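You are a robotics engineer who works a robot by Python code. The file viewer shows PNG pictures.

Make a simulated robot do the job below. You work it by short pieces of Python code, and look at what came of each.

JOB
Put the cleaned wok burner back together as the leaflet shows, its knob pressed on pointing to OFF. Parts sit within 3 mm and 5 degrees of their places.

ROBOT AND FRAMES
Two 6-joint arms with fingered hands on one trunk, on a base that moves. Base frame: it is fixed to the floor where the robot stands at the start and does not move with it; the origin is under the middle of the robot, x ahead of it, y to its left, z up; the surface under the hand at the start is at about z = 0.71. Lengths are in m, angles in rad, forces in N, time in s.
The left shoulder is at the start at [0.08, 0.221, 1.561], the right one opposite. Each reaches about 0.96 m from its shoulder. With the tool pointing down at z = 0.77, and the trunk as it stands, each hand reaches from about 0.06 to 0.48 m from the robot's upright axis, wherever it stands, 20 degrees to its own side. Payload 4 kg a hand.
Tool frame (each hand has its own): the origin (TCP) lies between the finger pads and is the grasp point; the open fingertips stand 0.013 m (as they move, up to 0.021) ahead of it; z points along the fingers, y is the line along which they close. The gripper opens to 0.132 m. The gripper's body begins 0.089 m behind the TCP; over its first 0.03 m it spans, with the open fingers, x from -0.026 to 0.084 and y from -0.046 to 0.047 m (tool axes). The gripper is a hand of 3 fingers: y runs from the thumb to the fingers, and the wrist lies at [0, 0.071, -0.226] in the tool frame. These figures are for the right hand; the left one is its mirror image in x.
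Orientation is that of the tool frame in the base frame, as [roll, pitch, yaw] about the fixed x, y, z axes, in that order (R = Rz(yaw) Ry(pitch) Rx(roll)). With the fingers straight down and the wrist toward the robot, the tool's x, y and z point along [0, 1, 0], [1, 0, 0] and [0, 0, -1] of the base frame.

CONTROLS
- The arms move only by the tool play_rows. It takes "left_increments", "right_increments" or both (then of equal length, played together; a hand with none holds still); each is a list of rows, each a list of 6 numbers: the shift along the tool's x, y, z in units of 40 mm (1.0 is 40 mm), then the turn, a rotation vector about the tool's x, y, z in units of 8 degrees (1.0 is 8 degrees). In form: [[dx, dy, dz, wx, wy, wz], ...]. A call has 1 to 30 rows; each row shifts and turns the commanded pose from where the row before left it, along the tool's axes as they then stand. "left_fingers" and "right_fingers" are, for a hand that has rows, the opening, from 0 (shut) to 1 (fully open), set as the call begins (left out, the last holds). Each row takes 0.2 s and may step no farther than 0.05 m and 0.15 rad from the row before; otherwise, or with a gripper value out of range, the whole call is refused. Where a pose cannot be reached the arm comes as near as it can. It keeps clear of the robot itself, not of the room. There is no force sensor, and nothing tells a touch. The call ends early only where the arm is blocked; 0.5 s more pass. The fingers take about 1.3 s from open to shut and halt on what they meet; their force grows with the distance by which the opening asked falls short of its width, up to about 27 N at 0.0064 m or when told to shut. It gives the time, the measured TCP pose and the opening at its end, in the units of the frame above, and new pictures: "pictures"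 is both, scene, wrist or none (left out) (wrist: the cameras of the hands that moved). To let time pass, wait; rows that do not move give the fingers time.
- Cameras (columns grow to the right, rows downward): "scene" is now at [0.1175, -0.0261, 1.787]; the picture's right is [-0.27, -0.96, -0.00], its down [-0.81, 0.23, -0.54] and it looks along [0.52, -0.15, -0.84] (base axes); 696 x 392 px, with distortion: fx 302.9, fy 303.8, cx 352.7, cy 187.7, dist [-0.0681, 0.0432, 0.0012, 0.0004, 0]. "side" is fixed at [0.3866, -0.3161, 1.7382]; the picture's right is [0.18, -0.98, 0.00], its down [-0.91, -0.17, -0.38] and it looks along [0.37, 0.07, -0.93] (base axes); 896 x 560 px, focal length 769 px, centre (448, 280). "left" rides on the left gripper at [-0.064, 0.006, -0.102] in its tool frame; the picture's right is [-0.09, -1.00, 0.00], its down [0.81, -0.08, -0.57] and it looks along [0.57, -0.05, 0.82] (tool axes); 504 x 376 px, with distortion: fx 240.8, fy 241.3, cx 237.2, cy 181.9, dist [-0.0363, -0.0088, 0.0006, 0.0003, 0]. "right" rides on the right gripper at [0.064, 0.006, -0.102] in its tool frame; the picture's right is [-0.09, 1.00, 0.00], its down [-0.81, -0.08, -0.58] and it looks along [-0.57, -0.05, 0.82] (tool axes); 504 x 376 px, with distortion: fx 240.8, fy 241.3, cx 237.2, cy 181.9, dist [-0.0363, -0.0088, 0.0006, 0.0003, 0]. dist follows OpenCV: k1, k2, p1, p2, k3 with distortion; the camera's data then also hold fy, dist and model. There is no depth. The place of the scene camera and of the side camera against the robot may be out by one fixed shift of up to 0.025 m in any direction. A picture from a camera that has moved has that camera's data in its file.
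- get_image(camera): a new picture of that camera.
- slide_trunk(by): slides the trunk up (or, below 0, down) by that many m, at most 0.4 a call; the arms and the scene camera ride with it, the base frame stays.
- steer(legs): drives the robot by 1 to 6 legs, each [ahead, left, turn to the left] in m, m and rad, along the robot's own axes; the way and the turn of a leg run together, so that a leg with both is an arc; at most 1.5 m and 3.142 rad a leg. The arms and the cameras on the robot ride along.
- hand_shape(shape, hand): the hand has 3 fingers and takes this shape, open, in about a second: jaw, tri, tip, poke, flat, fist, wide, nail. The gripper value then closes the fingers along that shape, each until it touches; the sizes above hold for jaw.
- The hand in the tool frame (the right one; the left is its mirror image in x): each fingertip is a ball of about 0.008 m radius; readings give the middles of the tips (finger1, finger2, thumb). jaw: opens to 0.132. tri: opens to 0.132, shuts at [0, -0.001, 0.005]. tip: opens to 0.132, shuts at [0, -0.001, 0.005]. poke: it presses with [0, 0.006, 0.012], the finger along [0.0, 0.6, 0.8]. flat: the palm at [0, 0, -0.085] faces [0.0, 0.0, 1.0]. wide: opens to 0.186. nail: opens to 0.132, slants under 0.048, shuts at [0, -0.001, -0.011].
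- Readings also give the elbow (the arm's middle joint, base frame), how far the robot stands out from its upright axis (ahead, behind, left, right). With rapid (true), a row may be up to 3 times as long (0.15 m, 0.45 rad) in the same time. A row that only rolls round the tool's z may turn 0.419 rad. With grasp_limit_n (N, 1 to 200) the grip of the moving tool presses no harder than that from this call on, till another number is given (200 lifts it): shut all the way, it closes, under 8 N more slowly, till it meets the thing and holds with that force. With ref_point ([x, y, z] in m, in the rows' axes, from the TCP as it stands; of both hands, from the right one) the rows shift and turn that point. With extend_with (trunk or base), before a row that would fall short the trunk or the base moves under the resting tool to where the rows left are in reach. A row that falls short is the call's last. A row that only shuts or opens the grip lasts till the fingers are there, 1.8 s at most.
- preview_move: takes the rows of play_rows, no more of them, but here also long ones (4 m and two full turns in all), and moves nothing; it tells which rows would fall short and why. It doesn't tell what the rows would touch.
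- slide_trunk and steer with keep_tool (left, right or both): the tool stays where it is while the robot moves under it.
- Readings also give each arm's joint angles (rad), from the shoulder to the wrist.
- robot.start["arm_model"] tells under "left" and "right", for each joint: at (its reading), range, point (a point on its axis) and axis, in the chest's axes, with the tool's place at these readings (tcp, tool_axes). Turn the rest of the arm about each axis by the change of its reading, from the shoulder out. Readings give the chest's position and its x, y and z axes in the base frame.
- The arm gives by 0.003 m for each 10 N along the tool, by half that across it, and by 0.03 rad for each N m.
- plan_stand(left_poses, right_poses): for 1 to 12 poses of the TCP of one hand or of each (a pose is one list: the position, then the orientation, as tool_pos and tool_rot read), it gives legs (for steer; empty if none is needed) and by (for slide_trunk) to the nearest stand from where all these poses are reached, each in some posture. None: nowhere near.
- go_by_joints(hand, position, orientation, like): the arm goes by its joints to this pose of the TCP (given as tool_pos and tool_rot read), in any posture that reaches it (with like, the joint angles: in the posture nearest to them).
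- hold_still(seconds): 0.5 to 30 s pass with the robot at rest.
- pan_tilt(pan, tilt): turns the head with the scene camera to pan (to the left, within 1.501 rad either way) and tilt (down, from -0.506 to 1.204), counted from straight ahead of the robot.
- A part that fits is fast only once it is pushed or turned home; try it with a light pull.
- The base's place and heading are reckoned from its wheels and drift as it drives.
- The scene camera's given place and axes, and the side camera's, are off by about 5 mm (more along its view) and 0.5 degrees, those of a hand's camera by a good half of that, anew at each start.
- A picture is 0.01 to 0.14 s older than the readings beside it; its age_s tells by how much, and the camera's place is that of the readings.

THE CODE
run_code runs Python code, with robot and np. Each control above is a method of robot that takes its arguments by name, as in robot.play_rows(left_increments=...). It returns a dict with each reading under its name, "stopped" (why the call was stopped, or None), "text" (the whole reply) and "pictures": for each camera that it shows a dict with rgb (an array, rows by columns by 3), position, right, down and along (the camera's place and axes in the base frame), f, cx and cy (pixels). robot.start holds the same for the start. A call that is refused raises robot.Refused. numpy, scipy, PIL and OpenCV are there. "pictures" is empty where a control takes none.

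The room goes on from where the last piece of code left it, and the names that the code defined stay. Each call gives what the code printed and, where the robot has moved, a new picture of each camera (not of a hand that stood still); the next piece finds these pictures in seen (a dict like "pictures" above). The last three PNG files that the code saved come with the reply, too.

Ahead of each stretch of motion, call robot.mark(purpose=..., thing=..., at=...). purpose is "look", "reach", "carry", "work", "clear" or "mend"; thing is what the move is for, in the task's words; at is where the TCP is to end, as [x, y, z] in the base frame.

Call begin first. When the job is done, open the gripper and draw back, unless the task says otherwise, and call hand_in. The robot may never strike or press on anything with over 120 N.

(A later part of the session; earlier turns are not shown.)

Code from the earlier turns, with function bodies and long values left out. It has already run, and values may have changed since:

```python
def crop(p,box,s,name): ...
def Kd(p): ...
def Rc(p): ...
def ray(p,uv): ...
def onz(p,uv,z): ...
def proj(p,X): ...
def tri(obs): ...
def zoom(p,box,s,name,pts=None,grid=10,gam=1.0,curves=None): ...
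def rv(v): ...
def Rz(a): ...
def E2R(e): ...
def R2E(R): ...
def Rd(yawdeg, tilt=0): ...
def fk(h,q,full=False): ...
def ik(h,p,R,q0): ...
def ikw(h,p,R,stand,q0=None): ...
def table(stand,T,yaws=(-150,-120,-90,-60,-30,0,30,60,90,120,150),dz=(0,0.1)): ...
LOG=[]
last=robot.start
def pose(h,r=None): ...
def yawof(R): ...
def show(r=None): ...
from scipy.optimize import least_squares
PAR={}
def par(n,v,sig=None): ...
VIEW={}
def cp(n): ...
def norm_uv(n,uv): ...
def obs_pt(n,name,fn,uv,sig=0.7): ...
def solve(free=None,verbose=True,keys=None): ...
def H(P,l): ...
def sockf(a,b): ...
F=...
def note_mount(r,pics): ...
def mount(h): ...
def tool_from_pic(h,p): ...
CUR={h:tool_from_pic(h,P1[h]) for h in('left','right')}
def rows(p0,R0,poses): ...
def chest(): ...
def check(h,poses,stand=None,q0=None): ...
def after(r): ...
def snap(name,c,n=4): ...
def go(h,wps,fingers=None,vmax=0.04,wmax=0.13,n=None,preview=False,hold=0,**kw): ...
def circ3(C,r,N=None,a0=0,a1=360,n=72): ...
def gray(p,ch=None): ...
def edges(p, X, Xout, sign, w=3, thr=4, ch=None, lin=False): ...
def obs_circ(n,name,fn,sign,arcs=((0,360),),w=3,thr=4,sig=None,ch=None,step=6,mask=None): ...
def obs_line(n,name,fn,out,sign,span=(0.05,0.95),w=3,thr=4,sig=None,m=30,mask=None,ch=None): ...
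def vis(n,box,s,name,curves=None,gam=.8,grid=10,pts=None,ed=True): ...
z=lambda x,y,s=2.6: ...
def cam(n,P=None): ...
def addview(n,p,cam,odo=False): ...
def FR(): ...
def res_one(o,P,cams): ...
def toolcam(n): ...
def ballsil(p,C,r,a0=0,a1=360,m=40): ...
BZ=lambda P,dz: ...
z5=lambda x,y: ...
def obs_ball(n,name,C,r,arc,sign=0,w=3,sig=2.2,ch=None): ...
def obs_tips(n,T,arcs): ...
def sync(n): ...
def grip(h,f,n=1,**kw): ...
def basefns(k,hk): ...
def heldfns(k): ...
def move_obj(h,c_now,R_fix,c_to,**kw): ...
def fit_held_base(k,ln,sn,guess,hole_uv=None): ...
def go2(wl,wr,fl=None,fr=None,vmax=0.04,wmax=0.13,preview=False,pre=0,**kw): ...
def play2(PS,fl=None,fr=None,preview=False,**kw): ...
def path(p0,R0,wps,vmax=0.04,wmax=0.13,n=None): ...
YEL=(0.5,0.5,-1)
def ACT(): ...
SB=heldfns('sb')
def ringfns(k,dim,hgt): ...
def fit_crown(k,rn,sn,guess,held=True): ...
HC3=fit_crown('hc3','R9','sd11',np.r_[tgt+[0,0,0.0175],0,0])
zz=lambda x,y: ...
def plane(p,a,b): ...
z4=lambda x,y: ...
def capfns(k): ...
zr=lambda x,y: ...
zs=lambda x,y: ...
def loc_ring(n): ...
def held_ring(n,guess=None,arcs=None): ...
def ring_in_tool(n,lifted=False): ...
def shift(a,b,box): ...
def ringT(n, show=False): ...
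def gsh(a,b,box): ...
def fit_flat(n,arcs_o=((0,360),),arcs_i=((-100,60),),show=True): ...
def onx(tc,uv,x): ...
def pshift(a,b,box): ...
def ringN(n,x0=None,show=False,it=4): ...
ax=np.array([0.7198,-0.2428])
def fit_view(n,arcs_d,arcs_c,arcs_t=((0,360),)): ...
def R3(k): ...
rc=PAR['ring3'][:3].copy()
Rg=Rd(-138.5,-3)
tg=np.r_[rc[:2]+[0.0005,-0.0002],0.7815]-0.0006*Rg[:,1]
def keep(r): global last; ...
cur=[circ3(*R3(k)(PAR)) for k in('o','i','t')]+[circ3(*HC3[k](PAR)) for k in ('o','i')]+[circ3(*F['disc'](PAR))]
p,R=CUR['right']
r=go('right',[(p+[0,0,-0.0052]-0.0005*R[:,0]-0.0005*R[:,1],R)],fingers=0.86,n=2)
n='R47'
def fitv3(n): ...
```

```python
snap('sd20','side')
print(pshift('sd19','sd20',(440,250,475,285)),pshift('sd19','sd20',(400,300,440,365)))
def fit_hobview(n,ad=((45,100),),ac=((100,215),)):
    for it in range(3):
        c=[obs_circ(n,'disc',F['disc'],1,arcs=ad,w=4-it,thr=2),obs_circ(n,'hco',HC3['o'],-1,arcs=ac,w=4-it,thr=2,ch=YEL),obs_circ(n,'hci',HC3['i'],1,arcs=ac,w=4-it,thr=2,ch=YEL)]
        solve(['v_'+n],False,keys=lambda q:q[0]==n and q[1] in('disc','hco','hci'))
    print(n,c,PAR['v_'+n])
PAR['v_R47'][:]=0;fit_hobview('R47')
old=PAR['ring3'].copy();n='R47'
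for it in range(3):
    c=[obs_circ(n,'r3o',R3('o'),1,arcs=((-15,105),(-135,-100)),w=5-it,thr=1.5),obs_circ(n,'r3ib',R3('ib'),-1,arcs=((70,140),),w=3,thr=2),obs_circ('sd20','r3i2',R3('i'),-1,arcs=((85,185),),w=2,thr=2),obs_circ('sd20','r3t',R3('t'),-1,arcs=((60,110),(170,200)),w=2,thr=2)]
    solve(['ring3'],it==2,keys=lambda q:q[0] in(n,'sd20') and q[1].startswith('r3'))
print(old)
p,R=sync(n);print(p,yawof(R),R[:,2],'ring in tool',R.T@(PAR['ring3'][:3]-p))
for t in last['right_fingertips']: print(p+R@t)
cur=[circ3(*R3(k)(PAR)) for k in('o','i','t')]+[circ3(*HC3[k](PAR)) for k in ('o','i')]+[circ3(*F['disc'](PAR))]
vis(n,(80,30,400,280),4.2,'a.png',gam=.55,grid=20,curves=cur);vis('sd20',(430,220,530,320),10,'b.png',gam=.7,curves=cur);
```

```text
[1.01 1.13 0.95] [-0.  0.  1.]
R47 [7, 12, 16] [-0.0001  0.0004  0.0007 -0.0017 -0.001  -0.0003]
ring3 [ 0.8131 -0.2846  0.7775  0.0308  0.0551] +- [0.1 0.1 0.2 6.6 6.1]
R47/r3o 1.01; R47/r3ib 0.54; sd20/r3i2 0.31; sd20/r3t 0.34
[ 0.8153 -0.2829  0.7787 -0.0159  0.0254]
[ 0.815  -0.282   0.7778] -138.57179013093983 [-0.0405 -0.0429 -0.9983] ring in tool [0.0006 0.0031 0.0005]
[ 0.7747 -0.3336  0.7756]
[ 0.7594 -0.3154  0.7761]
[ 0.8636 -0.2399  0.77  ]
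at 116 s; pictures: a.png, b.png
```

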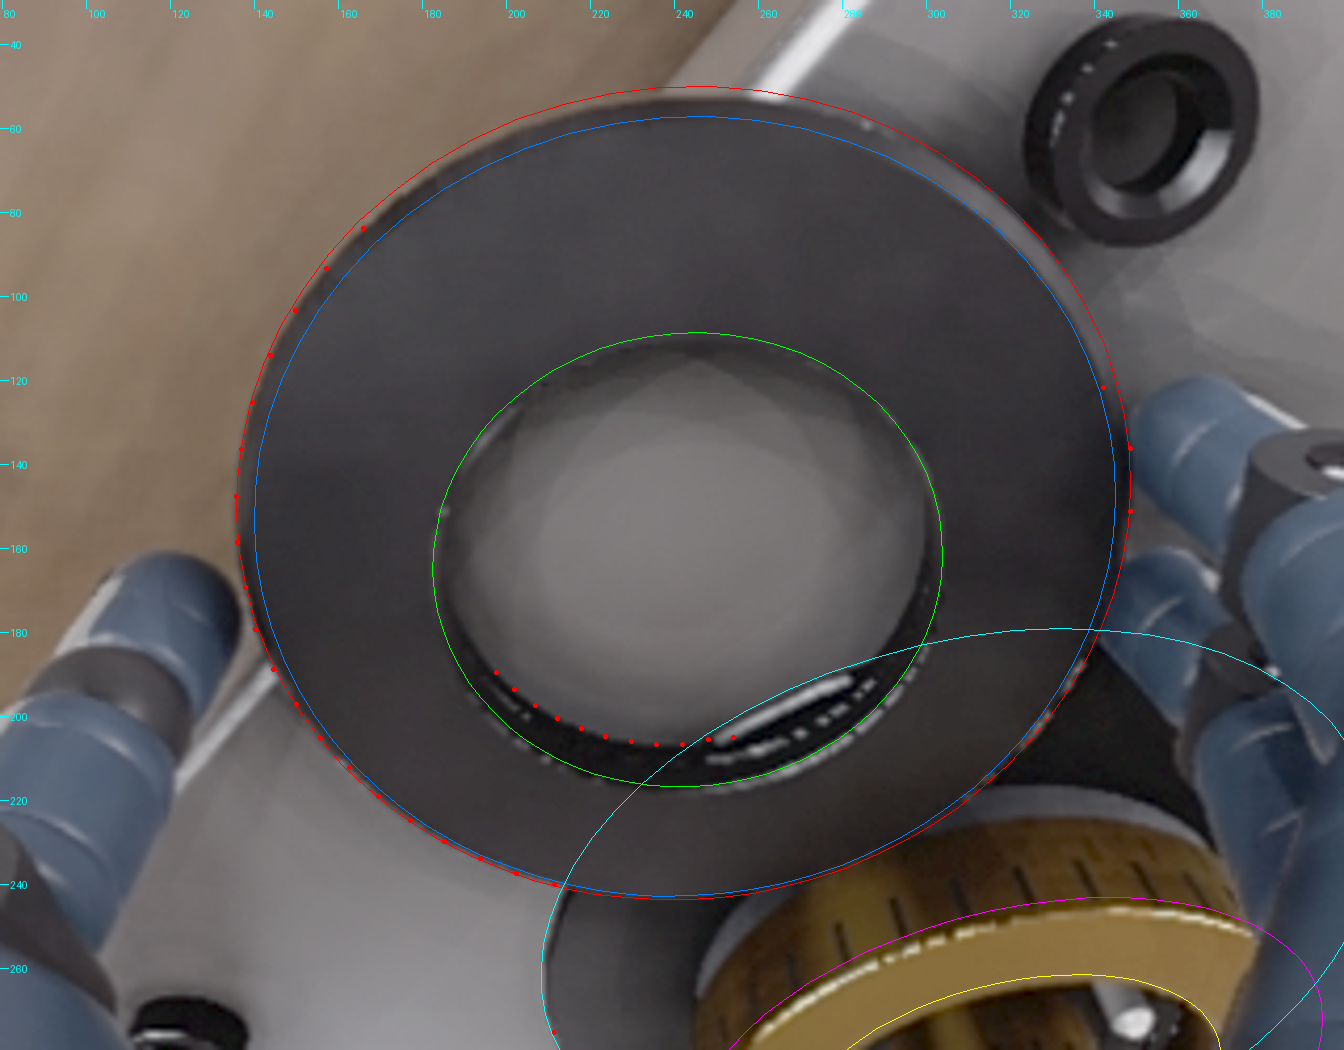

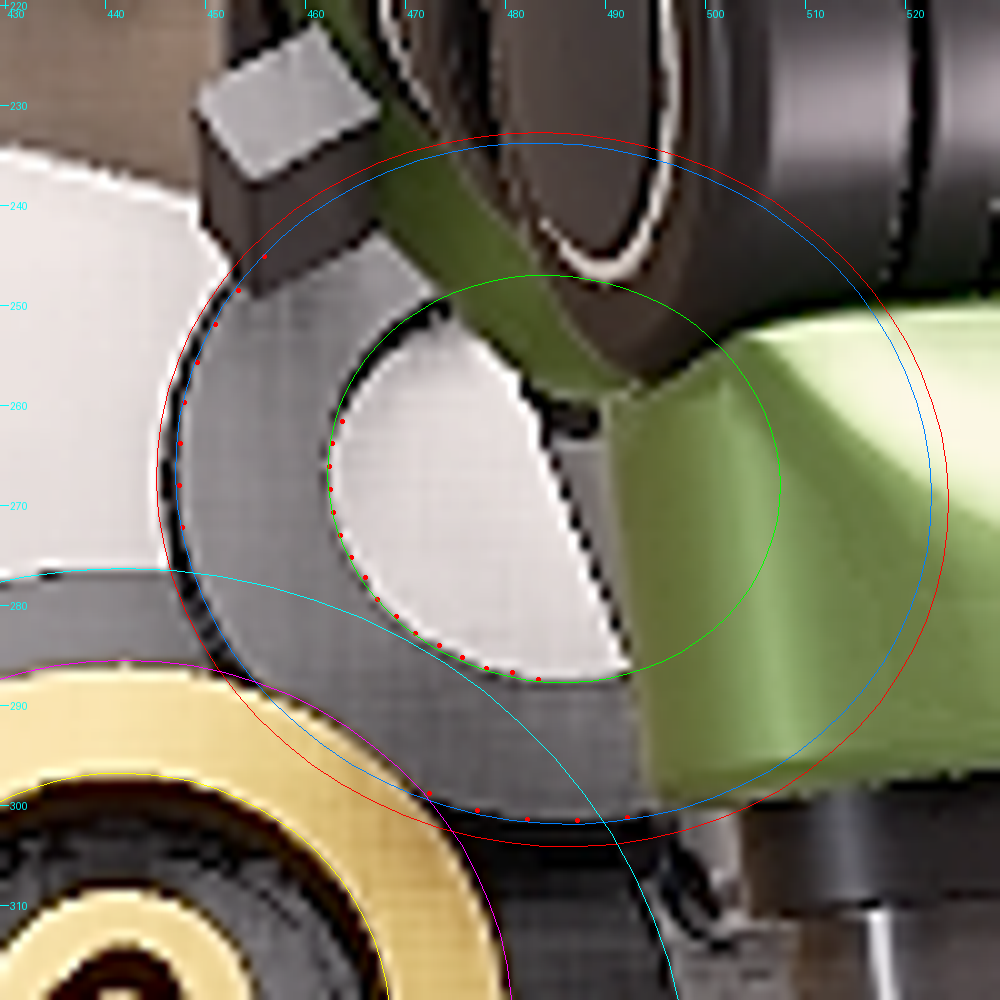

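```python
r=grip('right',0,n=1,grasp_limit_n=10)
snap('R48','right')
def ringJ(n,x0=(0,0,0.0,0,0),show=True,it=4,sig=(0.06,0.03)):
    tc=toolcam(n);g=dict(tc);g['rgb']=(np.clip(np.log(VIEW[n]['p']['rgb'].astype(float)+10)*60-120,0,255))
    x=np.array(x0,float)
    def geo(x):
        N=rv([x[3],x[4],0])@np.array([0,0,1.]);C=x[:3]
        return [(C+0.0017*N,0.0536,N),(C+0.006*N,0.0536,N),(C+0.0093*N,0.0305,N)]
    def cir(C,r,N,a,b,m=24):
        ex=np.cross([0,1.,0],N);ex/=np.linalg.norm(ex);ey=np.cross(N,ex);t=np.radians(np.linspace(a,b,m))[:,None]
        return C+r*(np.cos(t)*ex+np.sin(t)*ey)
    ARC=[(((200,250),(-78,-50),(55,68)),1),(((-35,35),),1),(((185,225),),-1)]
    for k in range(it):
        E=[np.concatenate([edges(g,cir(C,r,N,a,b),cir(C,r*1.02,N,a,b),s,max(2,7-2*k),2) for a,b in arcs]) for (C,r,N),(arcs,s) in zip(geo(x),ARC)]
        def f(x):
            out=[]
            for (C,r,N),e in zip(geo(x),E):
                if len(e)==0: continue
                v=ray(tc,e);t=((C-tc['position'])@N)/(v@N);out.append((np.linalg.norm(tc['position']+v*t[:,None]-C,axis=1)-r)/0.0003)
            return np.r_[np.concatenate(out),(x[3]-x0[3])/sig[0],(x[4]-x0[4])/sig[1]]
        x=least_squares(f,x,loss='soft_l1',x_scale=1e-3).x
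    C,_,N=geo(x)[0];C=x[:3];ey=np.cross(N,[1,0,0.])
    print(n,[len(e) for e in E],'centre mm',np.round(x[:3]*1000,2),'tilt deg',np.round(np.degrees(x[3:]),2),'top z at thumb %.1f, fingers %.1f'%((C-0.0536*ey)[2]*1000,(C+0.0536*ey)[2]*1000))
    if show: zoom(VIEW[n]['p'],(80,30,400,280),4.2,'a.png',gam=.5,grid=20,pts=np.concatenate(E),curves=[proj(tc,cir(C,r,N,0,360,90)) for C,r,N in geo(x)])
    return x
ringJ('R46',(0,0,0.004,0.03,0),False);ringJ('R47',(0,0.003,0,0.03,0),False);xj=ringJ('R48',(0,0.0,0,0.03,0))
```

```text
t 116.8 w 0.0988 tips [[0.0124, 0.0606, 0.0054], [-0.012, 0.0592, 0.0054], [-0.0004, -0.0558, 0.0041]] at [ 0.8147 -0.2827  0.7772]
R46 [71, 20, 24] centre mm [-1.53 -1.29  5.75] tilt deg [ 0.18 -3.11] top z at thumb 5.6, fingers 5.9
R47 [70, 18, 24] centre mm [-0.99  1.83  1.66] tilt deg [ 0.72 -3.06] top z at thumb 1.0, fingers 2.3
R48 [70, 18, 24] centre mm [-0.8   0.74  1.46] tilt deg [ 1.02 -3.19] top z at thumb 0.5, fingers 2.4
at 117 s; pictures: scene, right, side, a.png
```

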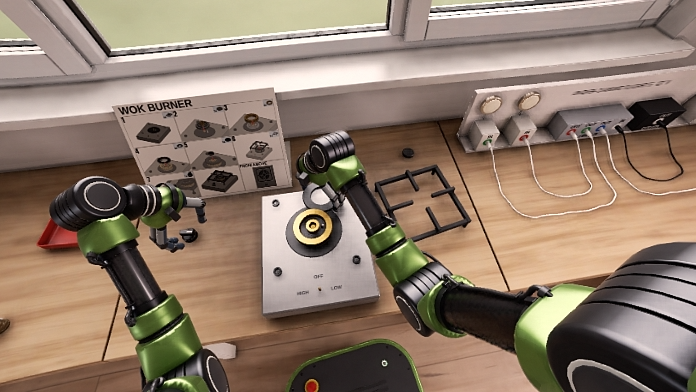

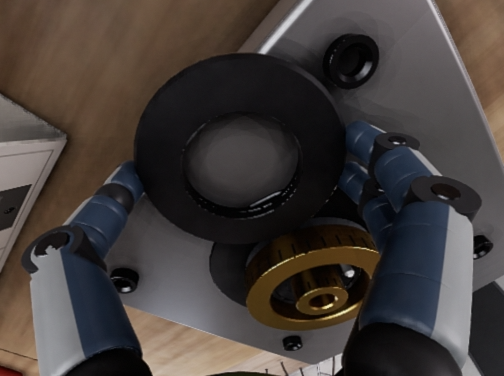

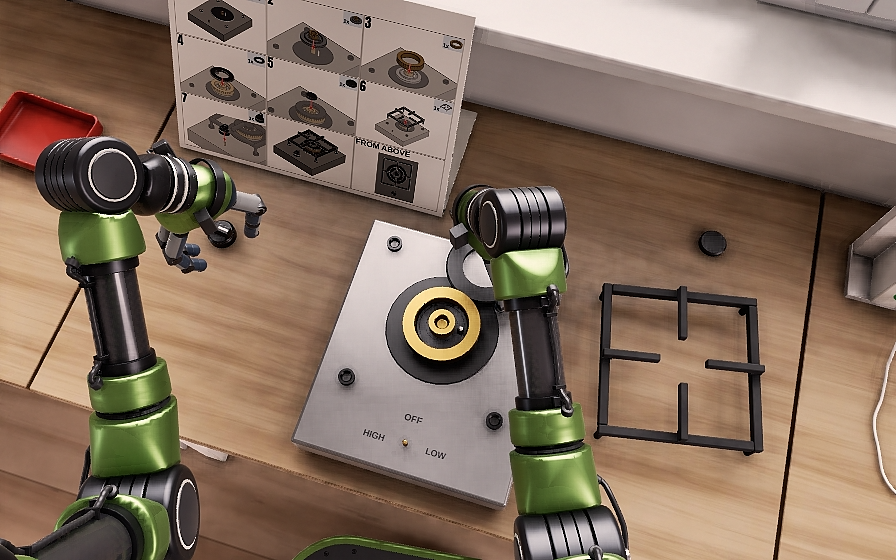

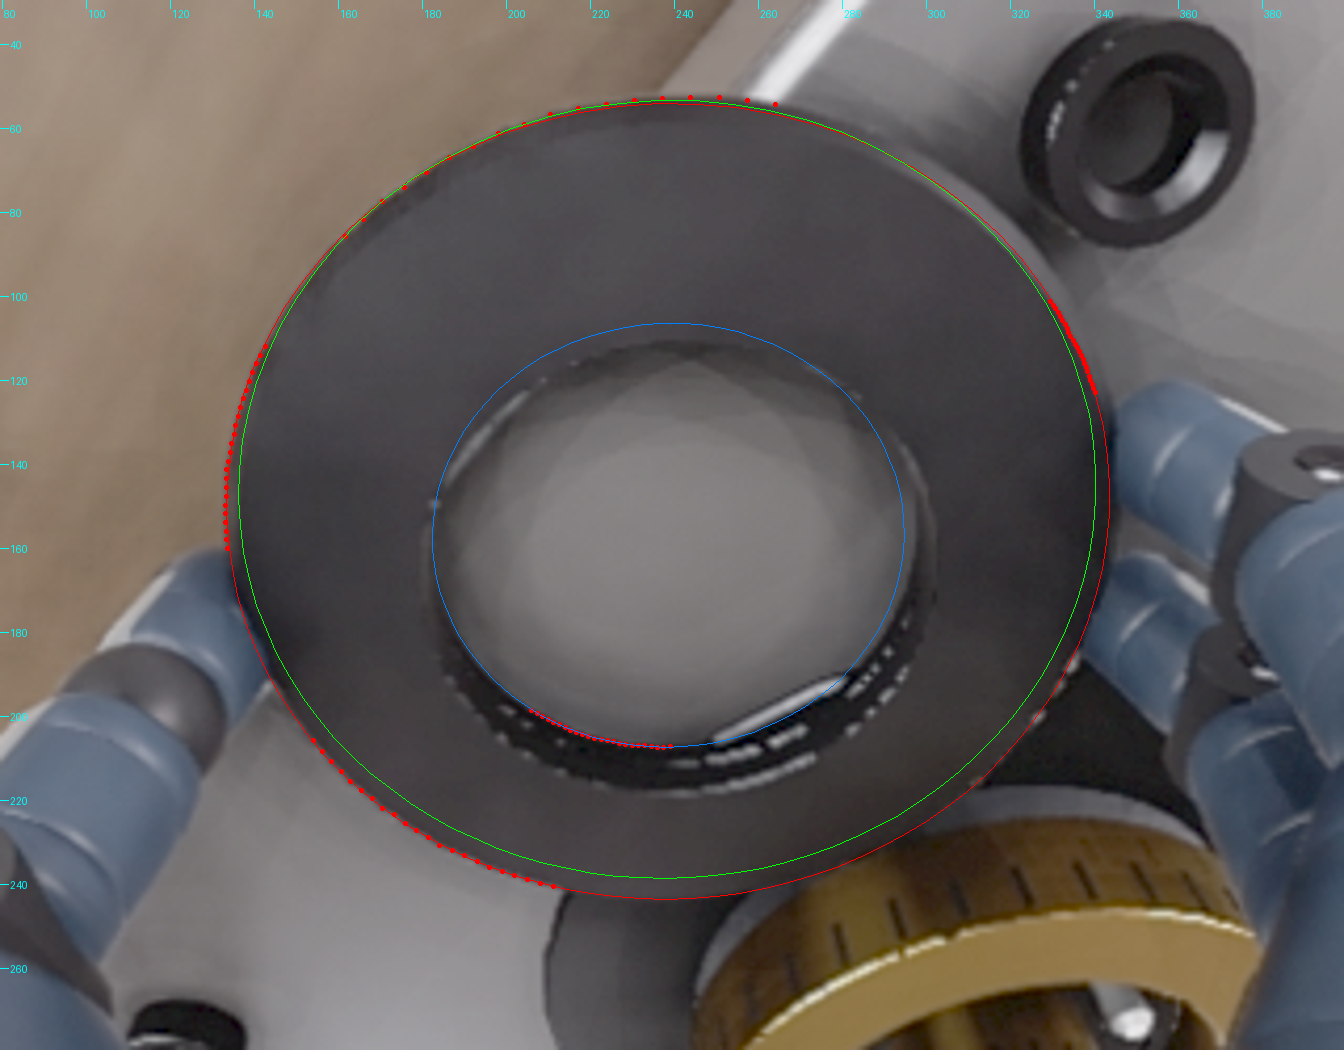

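```python
fit_hobview('R48');p,R=sync('R48')
u=(p[:2]-ax)/np.linalg.norm(p[:2]-ax)
Rh=Rd(-135,-1)@rv([0,np.radians(1.5),0]);ct=np.array([-0.0008,0.0013,0.001])
tg=np.r_[ax,0.8125]-Rh@ct;print(p,tg)
robot.mark(purpose='carry',thing='ring cap',at=[float(ax[0]),float(ax[1]),0.803])
wps=[(p+np.r_[0.004*u,0.008],R),(p+np.r_[0.005*u,0.030],R),(np.r_[p[:2]-0.012*u,0.819],R),(np.r_[tg[:2]+0.02*u,0.819],Rh),(tg,Rh)]
ps=go('right',wps,vmax=0.02,preview=True)
print(np.array([np.r_[np.linalg.norm(q[0][:2]-ax),q[0][2]] for q in ps]))
```

```text
R48 [7, 12, 17] [ 0.      0.0004  0.0007 -0.0017 -0.0013 -0.0004]
[ 0.8149 -0.2824  0.7777] [ 0.7213 -0.2424  0.8135]
9 rows ([0.28, 0.27, 0.25, 0.22, 0.22, 0.22, 0.2, 0.18, 0.17], array([-0.4511,  0.0979,  0.    ,  1.9575,  0.1919, -1.4014,  2.8334]))
every row is in reach
right fingertips at the last pose, as now bent (base frame): [[0.687, -0.294, 0.807], [0.67, -0.278, 0.806], [0.76, -0.204, 0.807]]
[[0.1065 0.7836]
 [0.1079 0.8002]
 [0.1    0.8162]
 [0.0808 0.819 ]
 [0.0612 0.819 ]
 [0.0416 0.819 ]
 [0.022  0.819 ]
 [0.0068 0.8155]
 [0.0015 0.8135]]
at 117 s; pictures: scene, side
```

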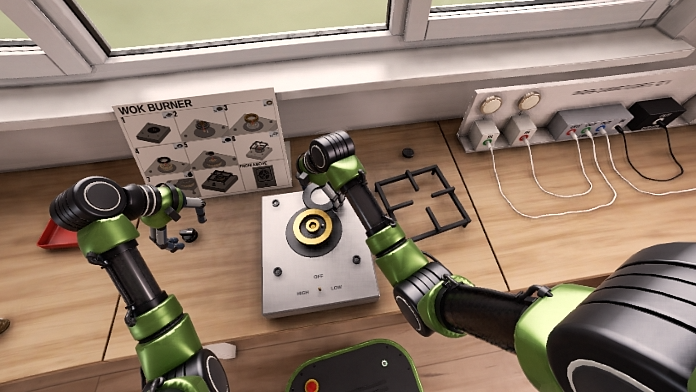

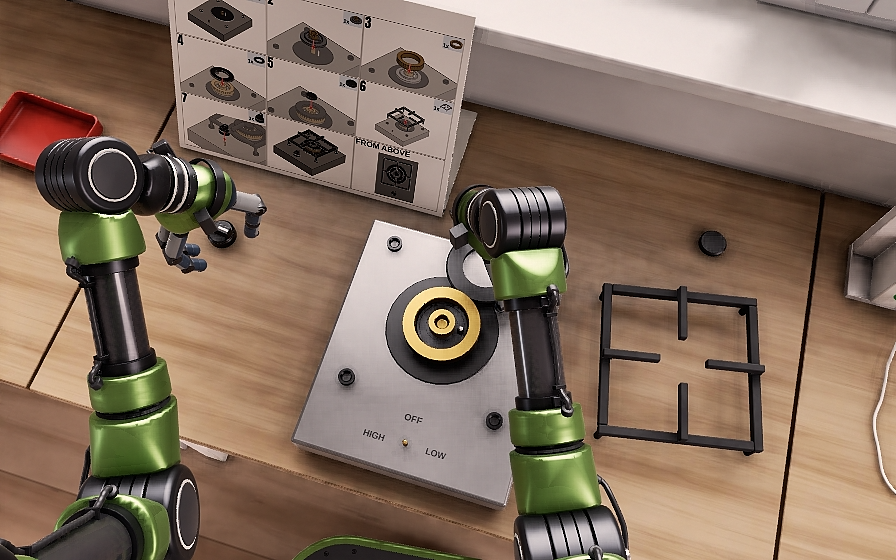

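```python
r=go('right',wps,vmax=0.02);print(r['right_fingertips'])
snap('R49','right');snap('sd21','side')
xj=ringJ('R49',xj)
zoom(VIEW['sd21']['p'],(360,230,530,400),6,'b.png',gam=.7,grid=20)
```

```text
right t 119.1 at [ 0.7221 -0.2448  0.8124] yaw -134.76 z [ 0.0123 -0.0225 -0.9997] err mm [ 0.9 -2.4 -1.1] w 0.0982
[[0.0117, 0.0586, 0.0055], [-0.0127, 0.0584, 0.005], [-0.0004, -0.0558, 0.0041]]
R49 [69, 18, 6] centre mm [-2.55  1.7   1.74] tilt deg [ 2.73 -1.96] top z at thumb -0.8, fingers 4.3
at 119 s; pictures: scene, right, side, a.png, b.png
```

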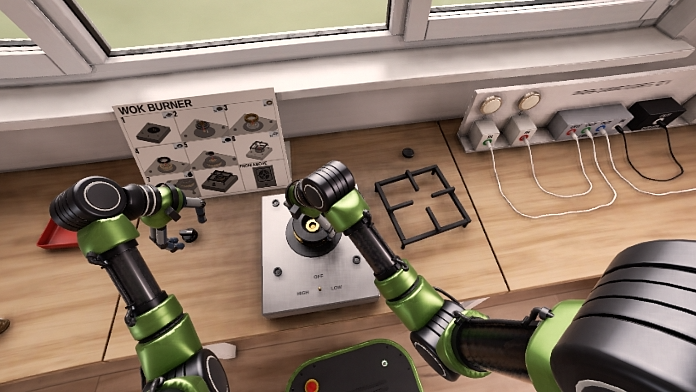

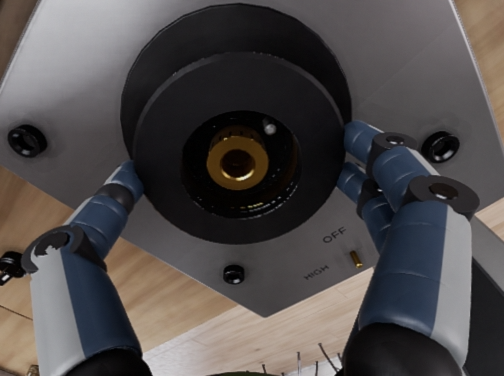

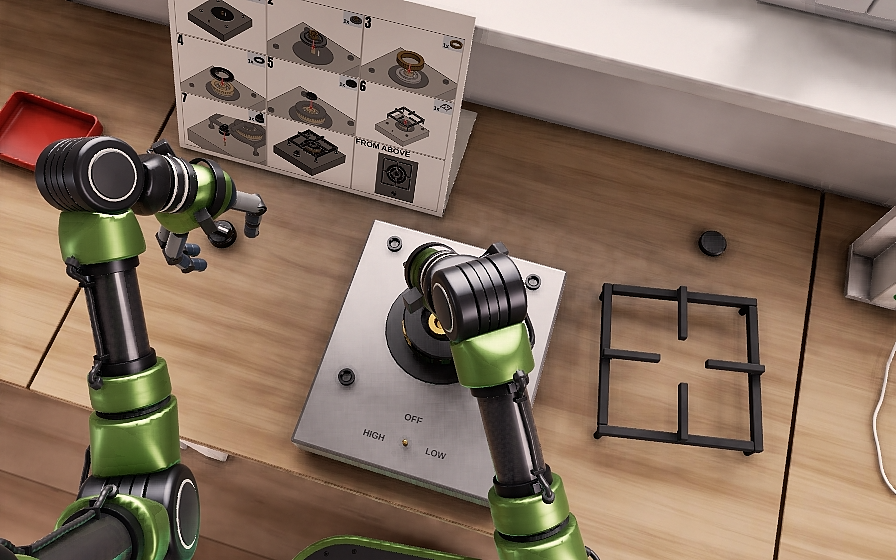

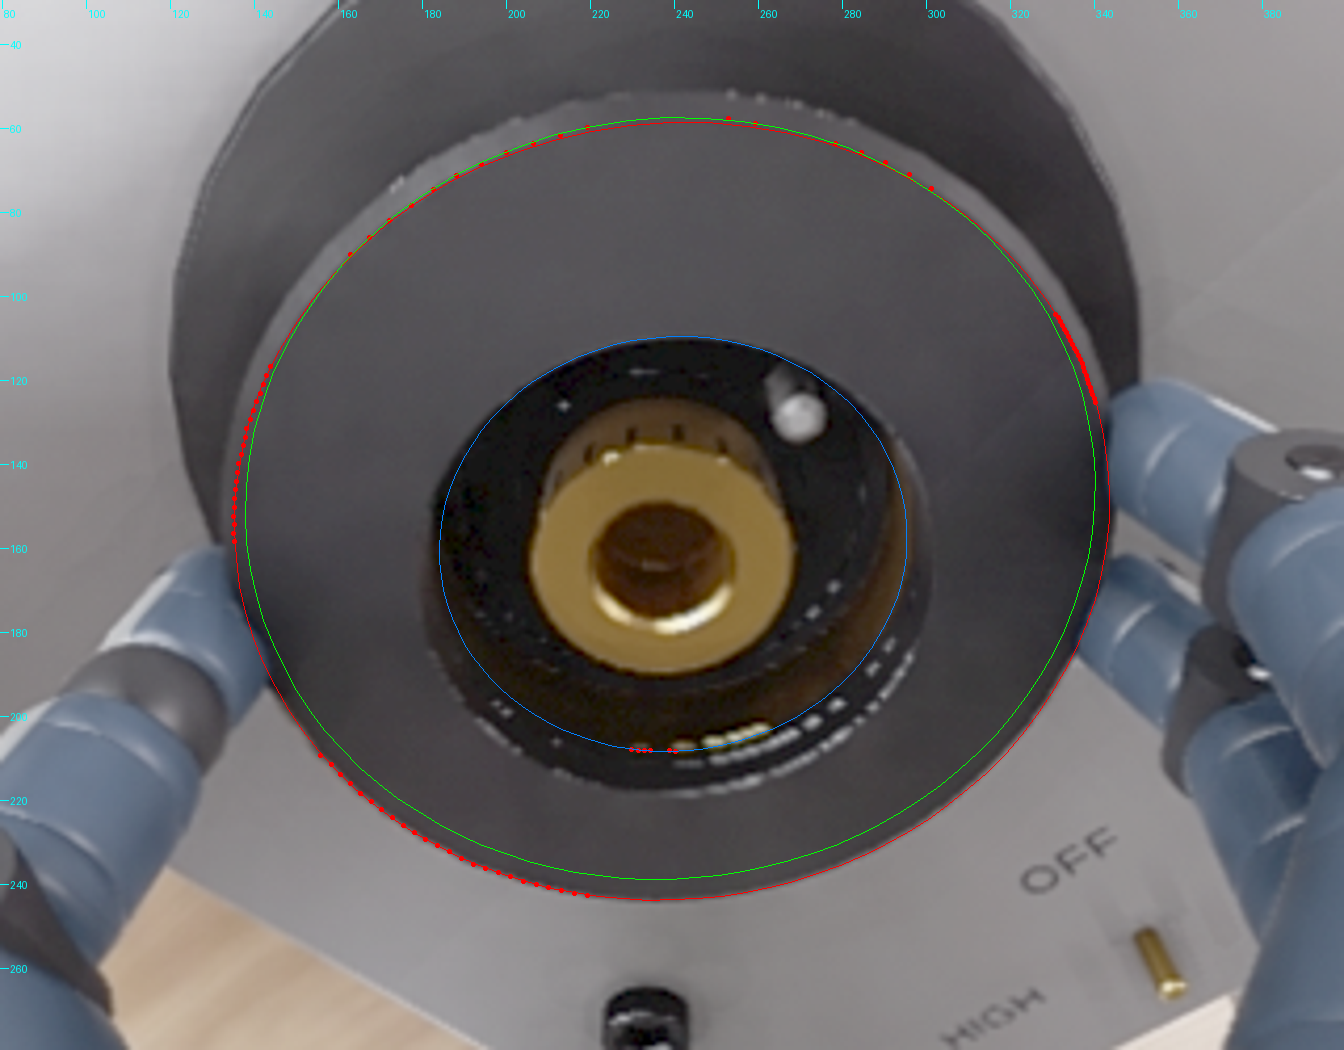

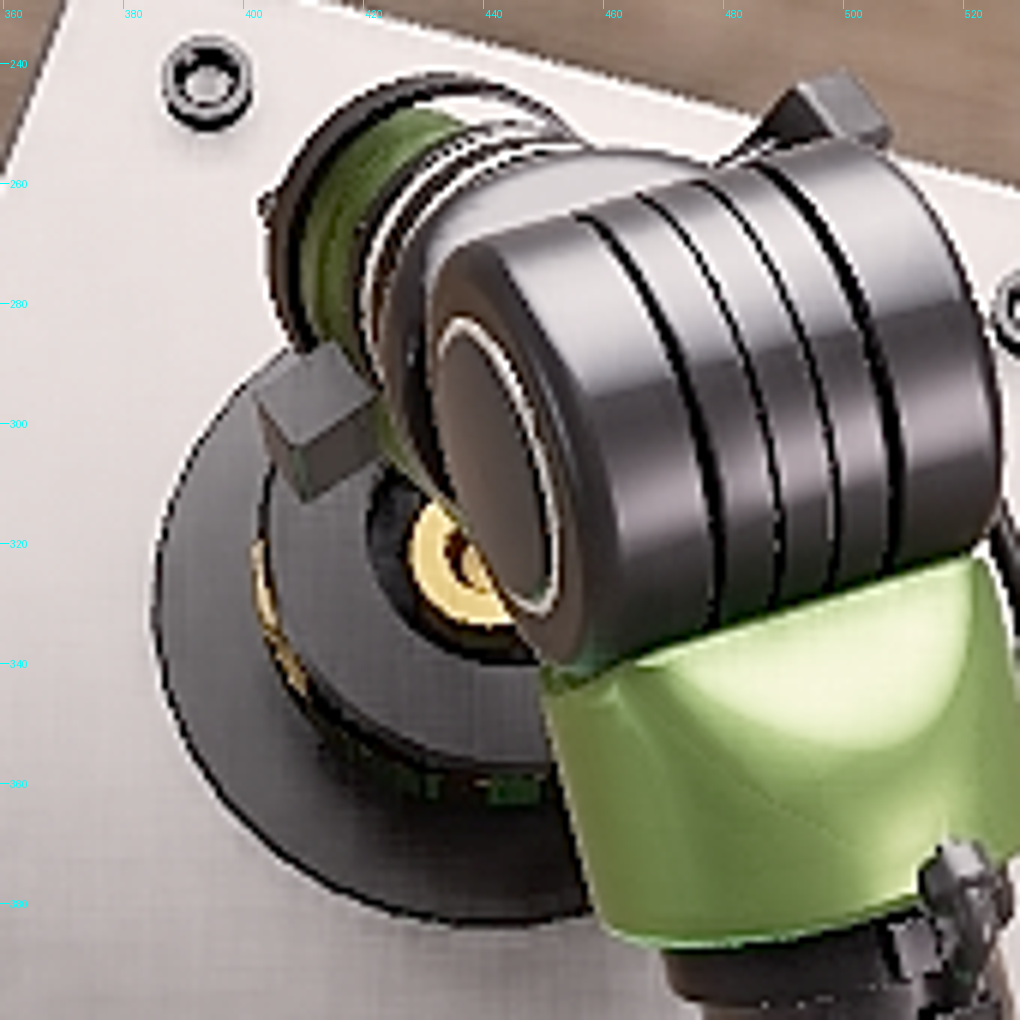

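```python
n='R49'
for it in range(3):
    c=[obs_circ(n,'disc',F['disc'],1,arcs=((-110,-75),(-15,30)),w=4-it,thr=2),obs_circ(n,'sbt',SB['top'],-1,arcs=((45,225),),w=4-it,thr=2,ch=YEL,step=12)]
    solve(['v_'+n],False,keys=lambda q:q[0]==n and q[1] in('disc','sbt'))
print(c,PAR['v_'+n]);p,R=sync(n);print(p,yawof(R))
par('ring3',np.r_[p+R@ct,0,0],[0.01,0.01,0.01,0.04,0.04])
for it in range(3):
    c=[obs_circ(n,'r3t',R3('t'),1,arcs=((-110,30),),w=5-it,thr=1),obs_circ(n,'r3o',R3('o'),1,arcs=((70,200),),w=4-it,thr=2),obs_circ(n,'r3i',R3('i'),1,arcs=((-100,20),),w=4-it,thr=2),
       obs_circ('sd21','r3i',R3('i'),1,arcs=((80,175),),w=2,thr=2),obs_circ('sd21','r3t',R3('t'),-1,arcs=((85,180),),w=2,thr=2)]
    solve(['ring3'],it==2,keys=lambda q:q[0] in(n,'sd21') and q[1].startswith('r3'))
print(c,'offset mm',(PAR['ring3'][:2]-HC3['o'](PAR)[0][:2])*1000,'in tool',R.T@(PAR['ring3'][:3]-p))
cur=[circ3(*R3(k)(PAR)) for k in('o','i','t')]+[circ3(*SB['top'](PAR))]+[circ3(*F['disc'](PAR))]
vis(n,(80,0,400,280),4,'a.png',gam=.55,grid=20,curves=cur);vis('sd21',(380,280,480,390),9,'b.png',gam=.7,curves=cur);
```

```text
[12, 15] [-0.0011  0.0003 -0.0019  0.0008  0.0003  0.0003]
[ 0.721  -0.2444  0.8106] -134.74035547335058
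ring3 [ 0.7203 -0.2463  0.8116  0.0407 -0.0218] +- [0.1 0.1 0.2 3.5 3.4]
R49/r3t 0.26; R49/r3o 0.57; R49/r3i 0.42; sd21/r3i 0.41; sd21/r3t 0.59
[21, 21, 20, 15, 15] offset mm [ 0.1208 -3.6862] in tool [ 0.0009  0.0018 -0.0009]
at 119 s; pictures: a.png, b.png
```

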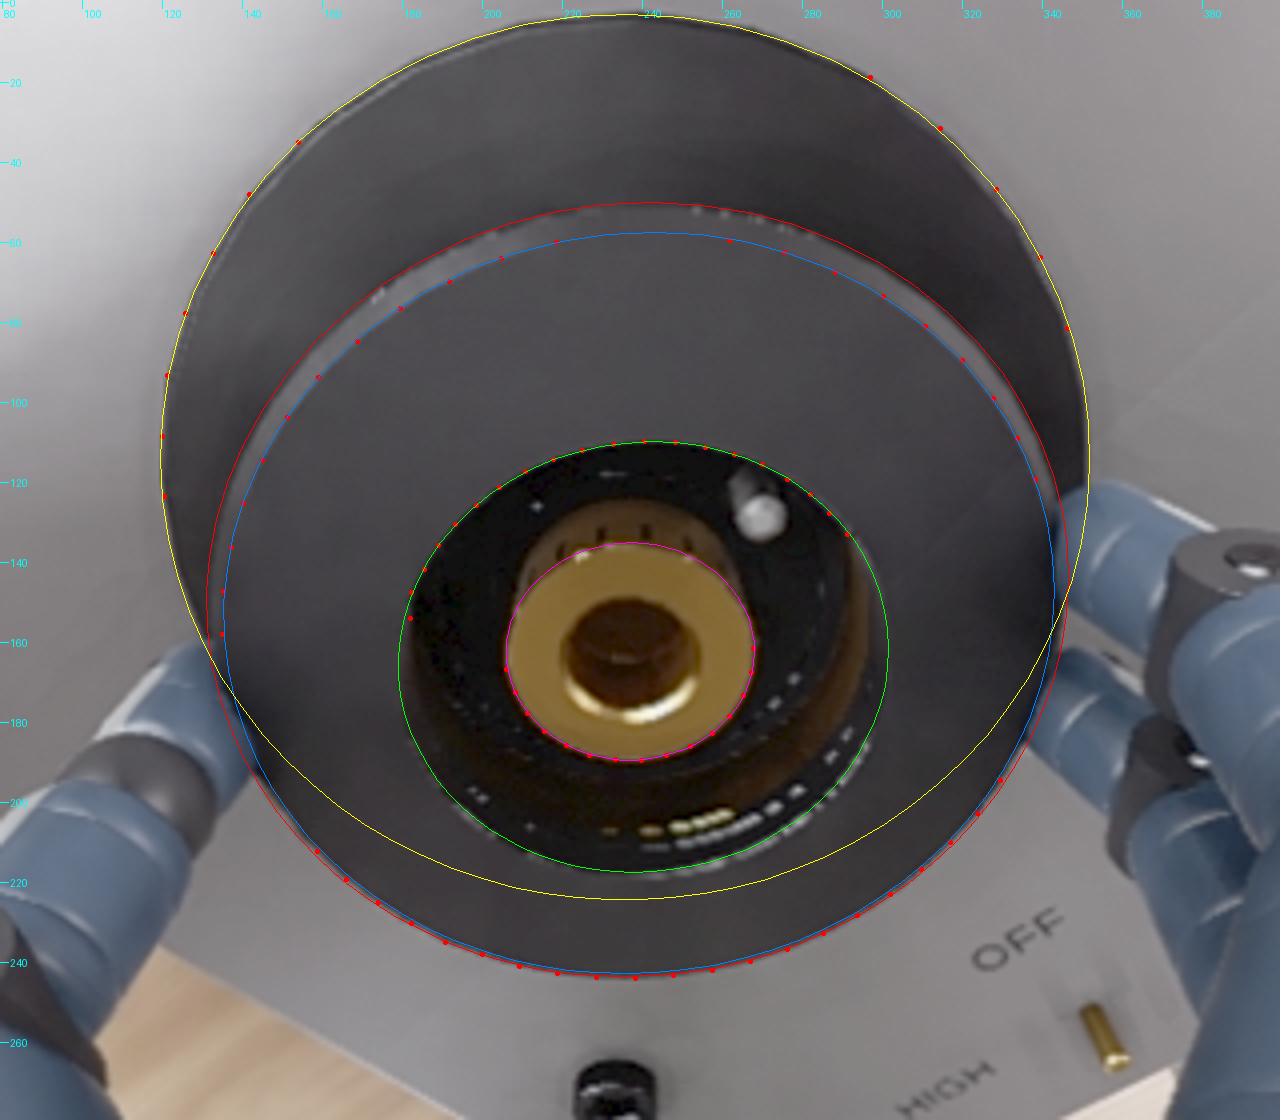

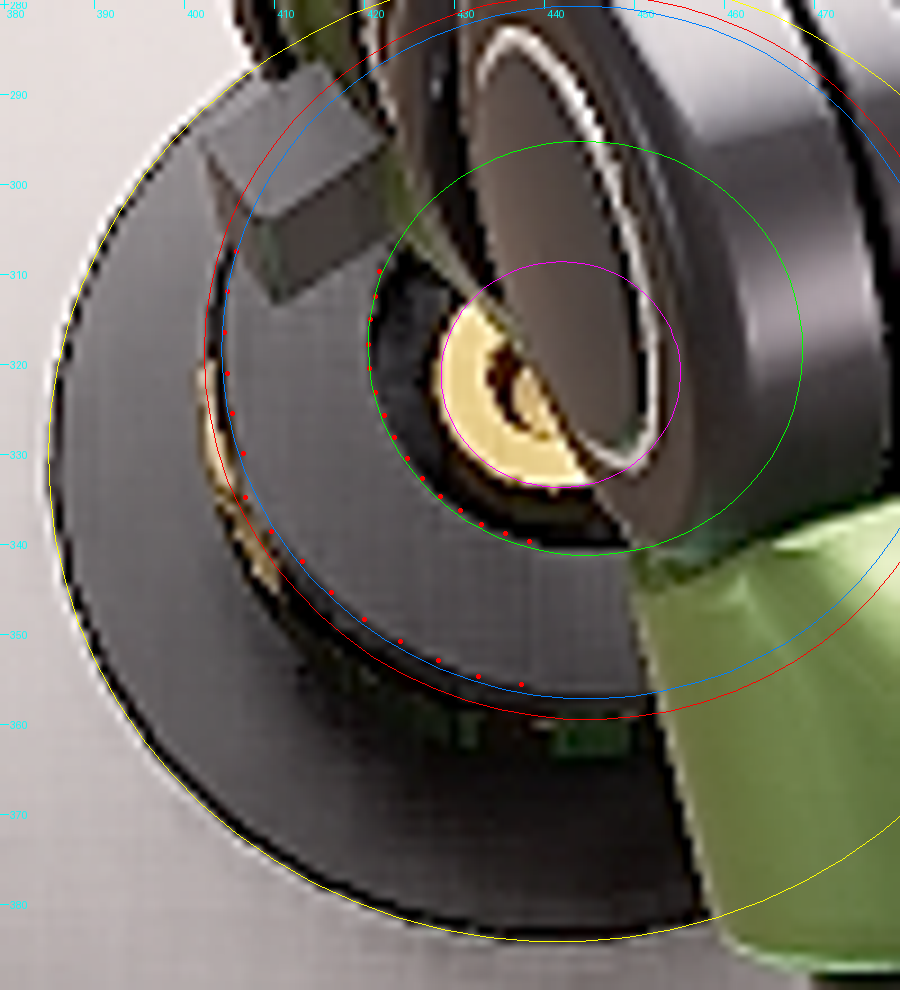

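```python
x=PAR['ring3'].copy();cax=HC3['o'](PAR)[0][:2]*.5+ax*.5
move_obj('right',x[:3],rv([-0.8*x[3],-0.8*x[4],0]),np.r_[cax,0.8075],n=3)
def meas(n,s):
    snap(n,'right');snap(s,'side')
    for it in range(3):
        c=[obs_circ(n,'disc',F['disc'],1,arcs=((-110,-75),(-15,30)),w=5-it,thr=2),obs_circ(n,'sbt',SB['top'],-1,arcs=((45,225),),w=5-it,thr=2,ch=YEL,step=12)]
        solve(['v_'+n],False,keys=lambda q:q[0]==n and q[1] in('disc','sbt'))
    print(c,PAR['v_'+n]);p,R=sync(n);print(p,yawof(R))
    par('ring3',np.r_[p+R@np.array([0.0009,0.0018,-0.0009]),0,0],[0.01,0.01,0.01,0.04,0.04])
    for it in range(3):
        c=[obs_circ(n,'r3t',R3('t'),1,arcs=((-110,30),),w=5-it,thr=1),obs_circ(n,'r3o',R3('o'),1,arcs=((70,200),),w=4-it,thr=2),obs_circ(n,'r3i',R3('i'),1,arcs=((-100,20),),w=4-it,thr=2),
           obs_circ(s,'r3i',R3('i'),1,arcs=((80,175),),w=2,thr=2),obs_circ(s,'r3t',R3('t'),-1,arcs=((85,180),),w=2,thr=2)]
        solve(['ring3'],it==2,keys=lambda q:q[0] in(n,s) and q[1].startswith('r3'))
    print(c,'offset mm',(PAR['ring3'][:2]-cax)*1000,'in tool',R.T@(PAR['ring3'][:3]-p))
    cur=[circ3(*R3(k)(PAR)) for k in('o','i','t')]+[circ3(*SB['top'](PAR))]+[circ3(*F['disc'](PAR))]
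    vis(n,(80,0,400,280),4,'a.png',gam=.55,grid=20,curves=cur)
meas('R50','sd22')
```

```text
right t 120.0 at [ 0.7198 -0.24    0.8068] yaw -134.86 z [-0.0077 -0.0525 -0.9986] err mm [-0.8  0.8  0.3] w 0.0982
[12, 15] [ 0.0012  0.0001 -0.001   0.0011 -0.0021 -0.0003]
[ 0.7213 -0.2398  0.8058] -134.88167211809028
ring3 [ 0.7206 -0.2417  0.8068  0.0115 -0.0043] +- [0.1 0.1 0.2 3.6 3.4]
R50/r3t 0.25; R50/r3o 0.57; R50/r3i 0.46; sd22/r3i 0.51; sd22/r3t 0.65
[21, 21, 17, 15, 14] offset mm [0.6194 0.9698] in tool [ 0.0009  0.0018 -0.0009]
at 120 s; pictures: scene, right, side, a.png
```

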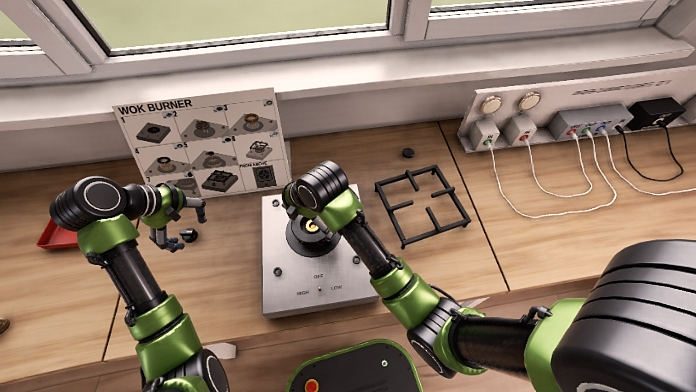

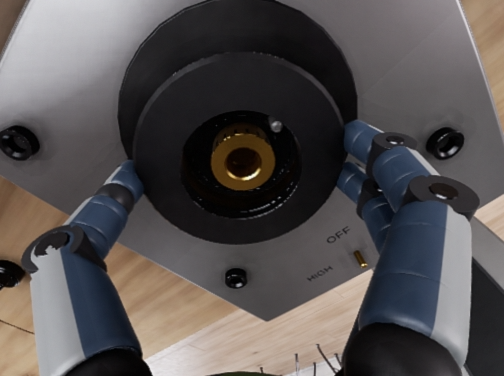

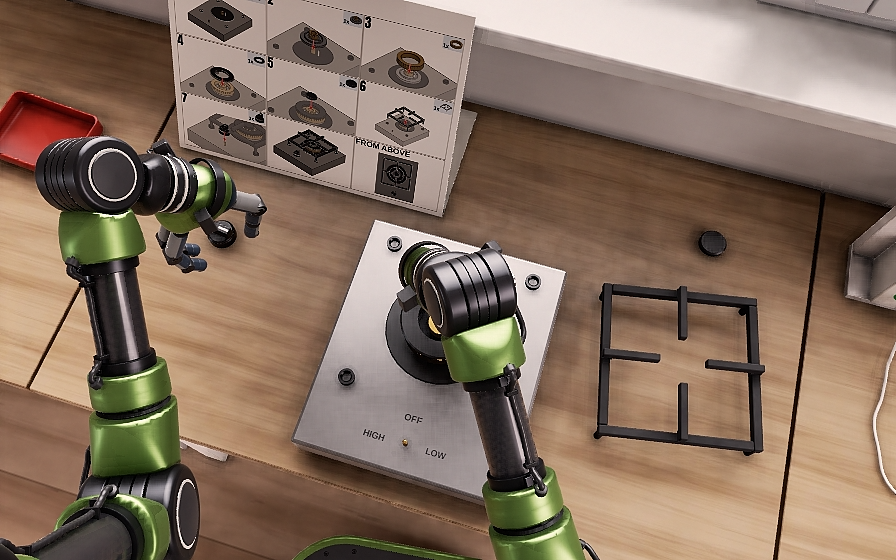

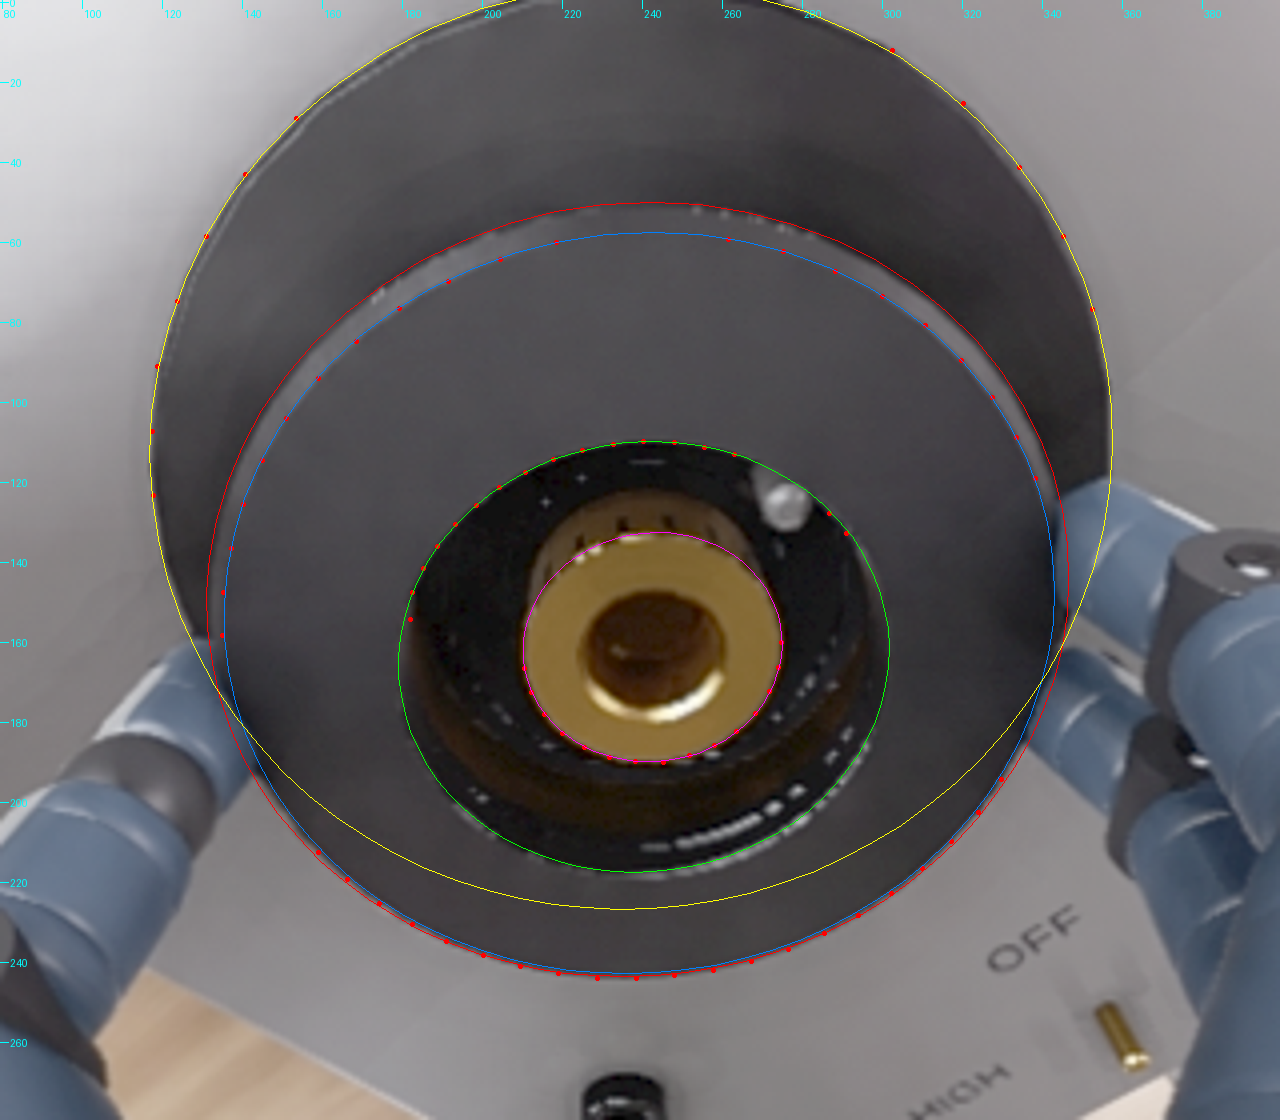

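```python
x=PAR['ring3'].copy()
move_obj('right',x[:3],rv([-0.5*x[3],-0.5*x[4],0]),np.r_[cax,0.8018],n=2)
meas('R51','sd23')
```

```text
right t 120.7 at [ 0.7194 -0.2404  0.8035] yaw -134.80 z [-0.0069 -0.0522 -0.9986] err mm [-1.3  0.5  2.7] w 0.0982
[12, 15] [ 0.0002 -0.0006 -0.0017 -0.0001 -0.0007  0.0001]
[ 0.7196 -0.2409  0.8018] -134.7946209404247
ring3 [ 0.719  -0.2428  0.8028  0.01   -0.0047] +- [0.1 0.1 0.2 3.5 3.4]
R51/r3t 0.23; R51/r3o 0.55; R51/r3i 0.43; sd23/r3i 0.42; sd23/r3t 0.64
[20, 21, 20, 15, 14] offset mm [-1.0127 -0.0599] in tool [ 0.0009  0.0018 -0.0009]
at 121 s; pictures: scene, right, side, a.png
```

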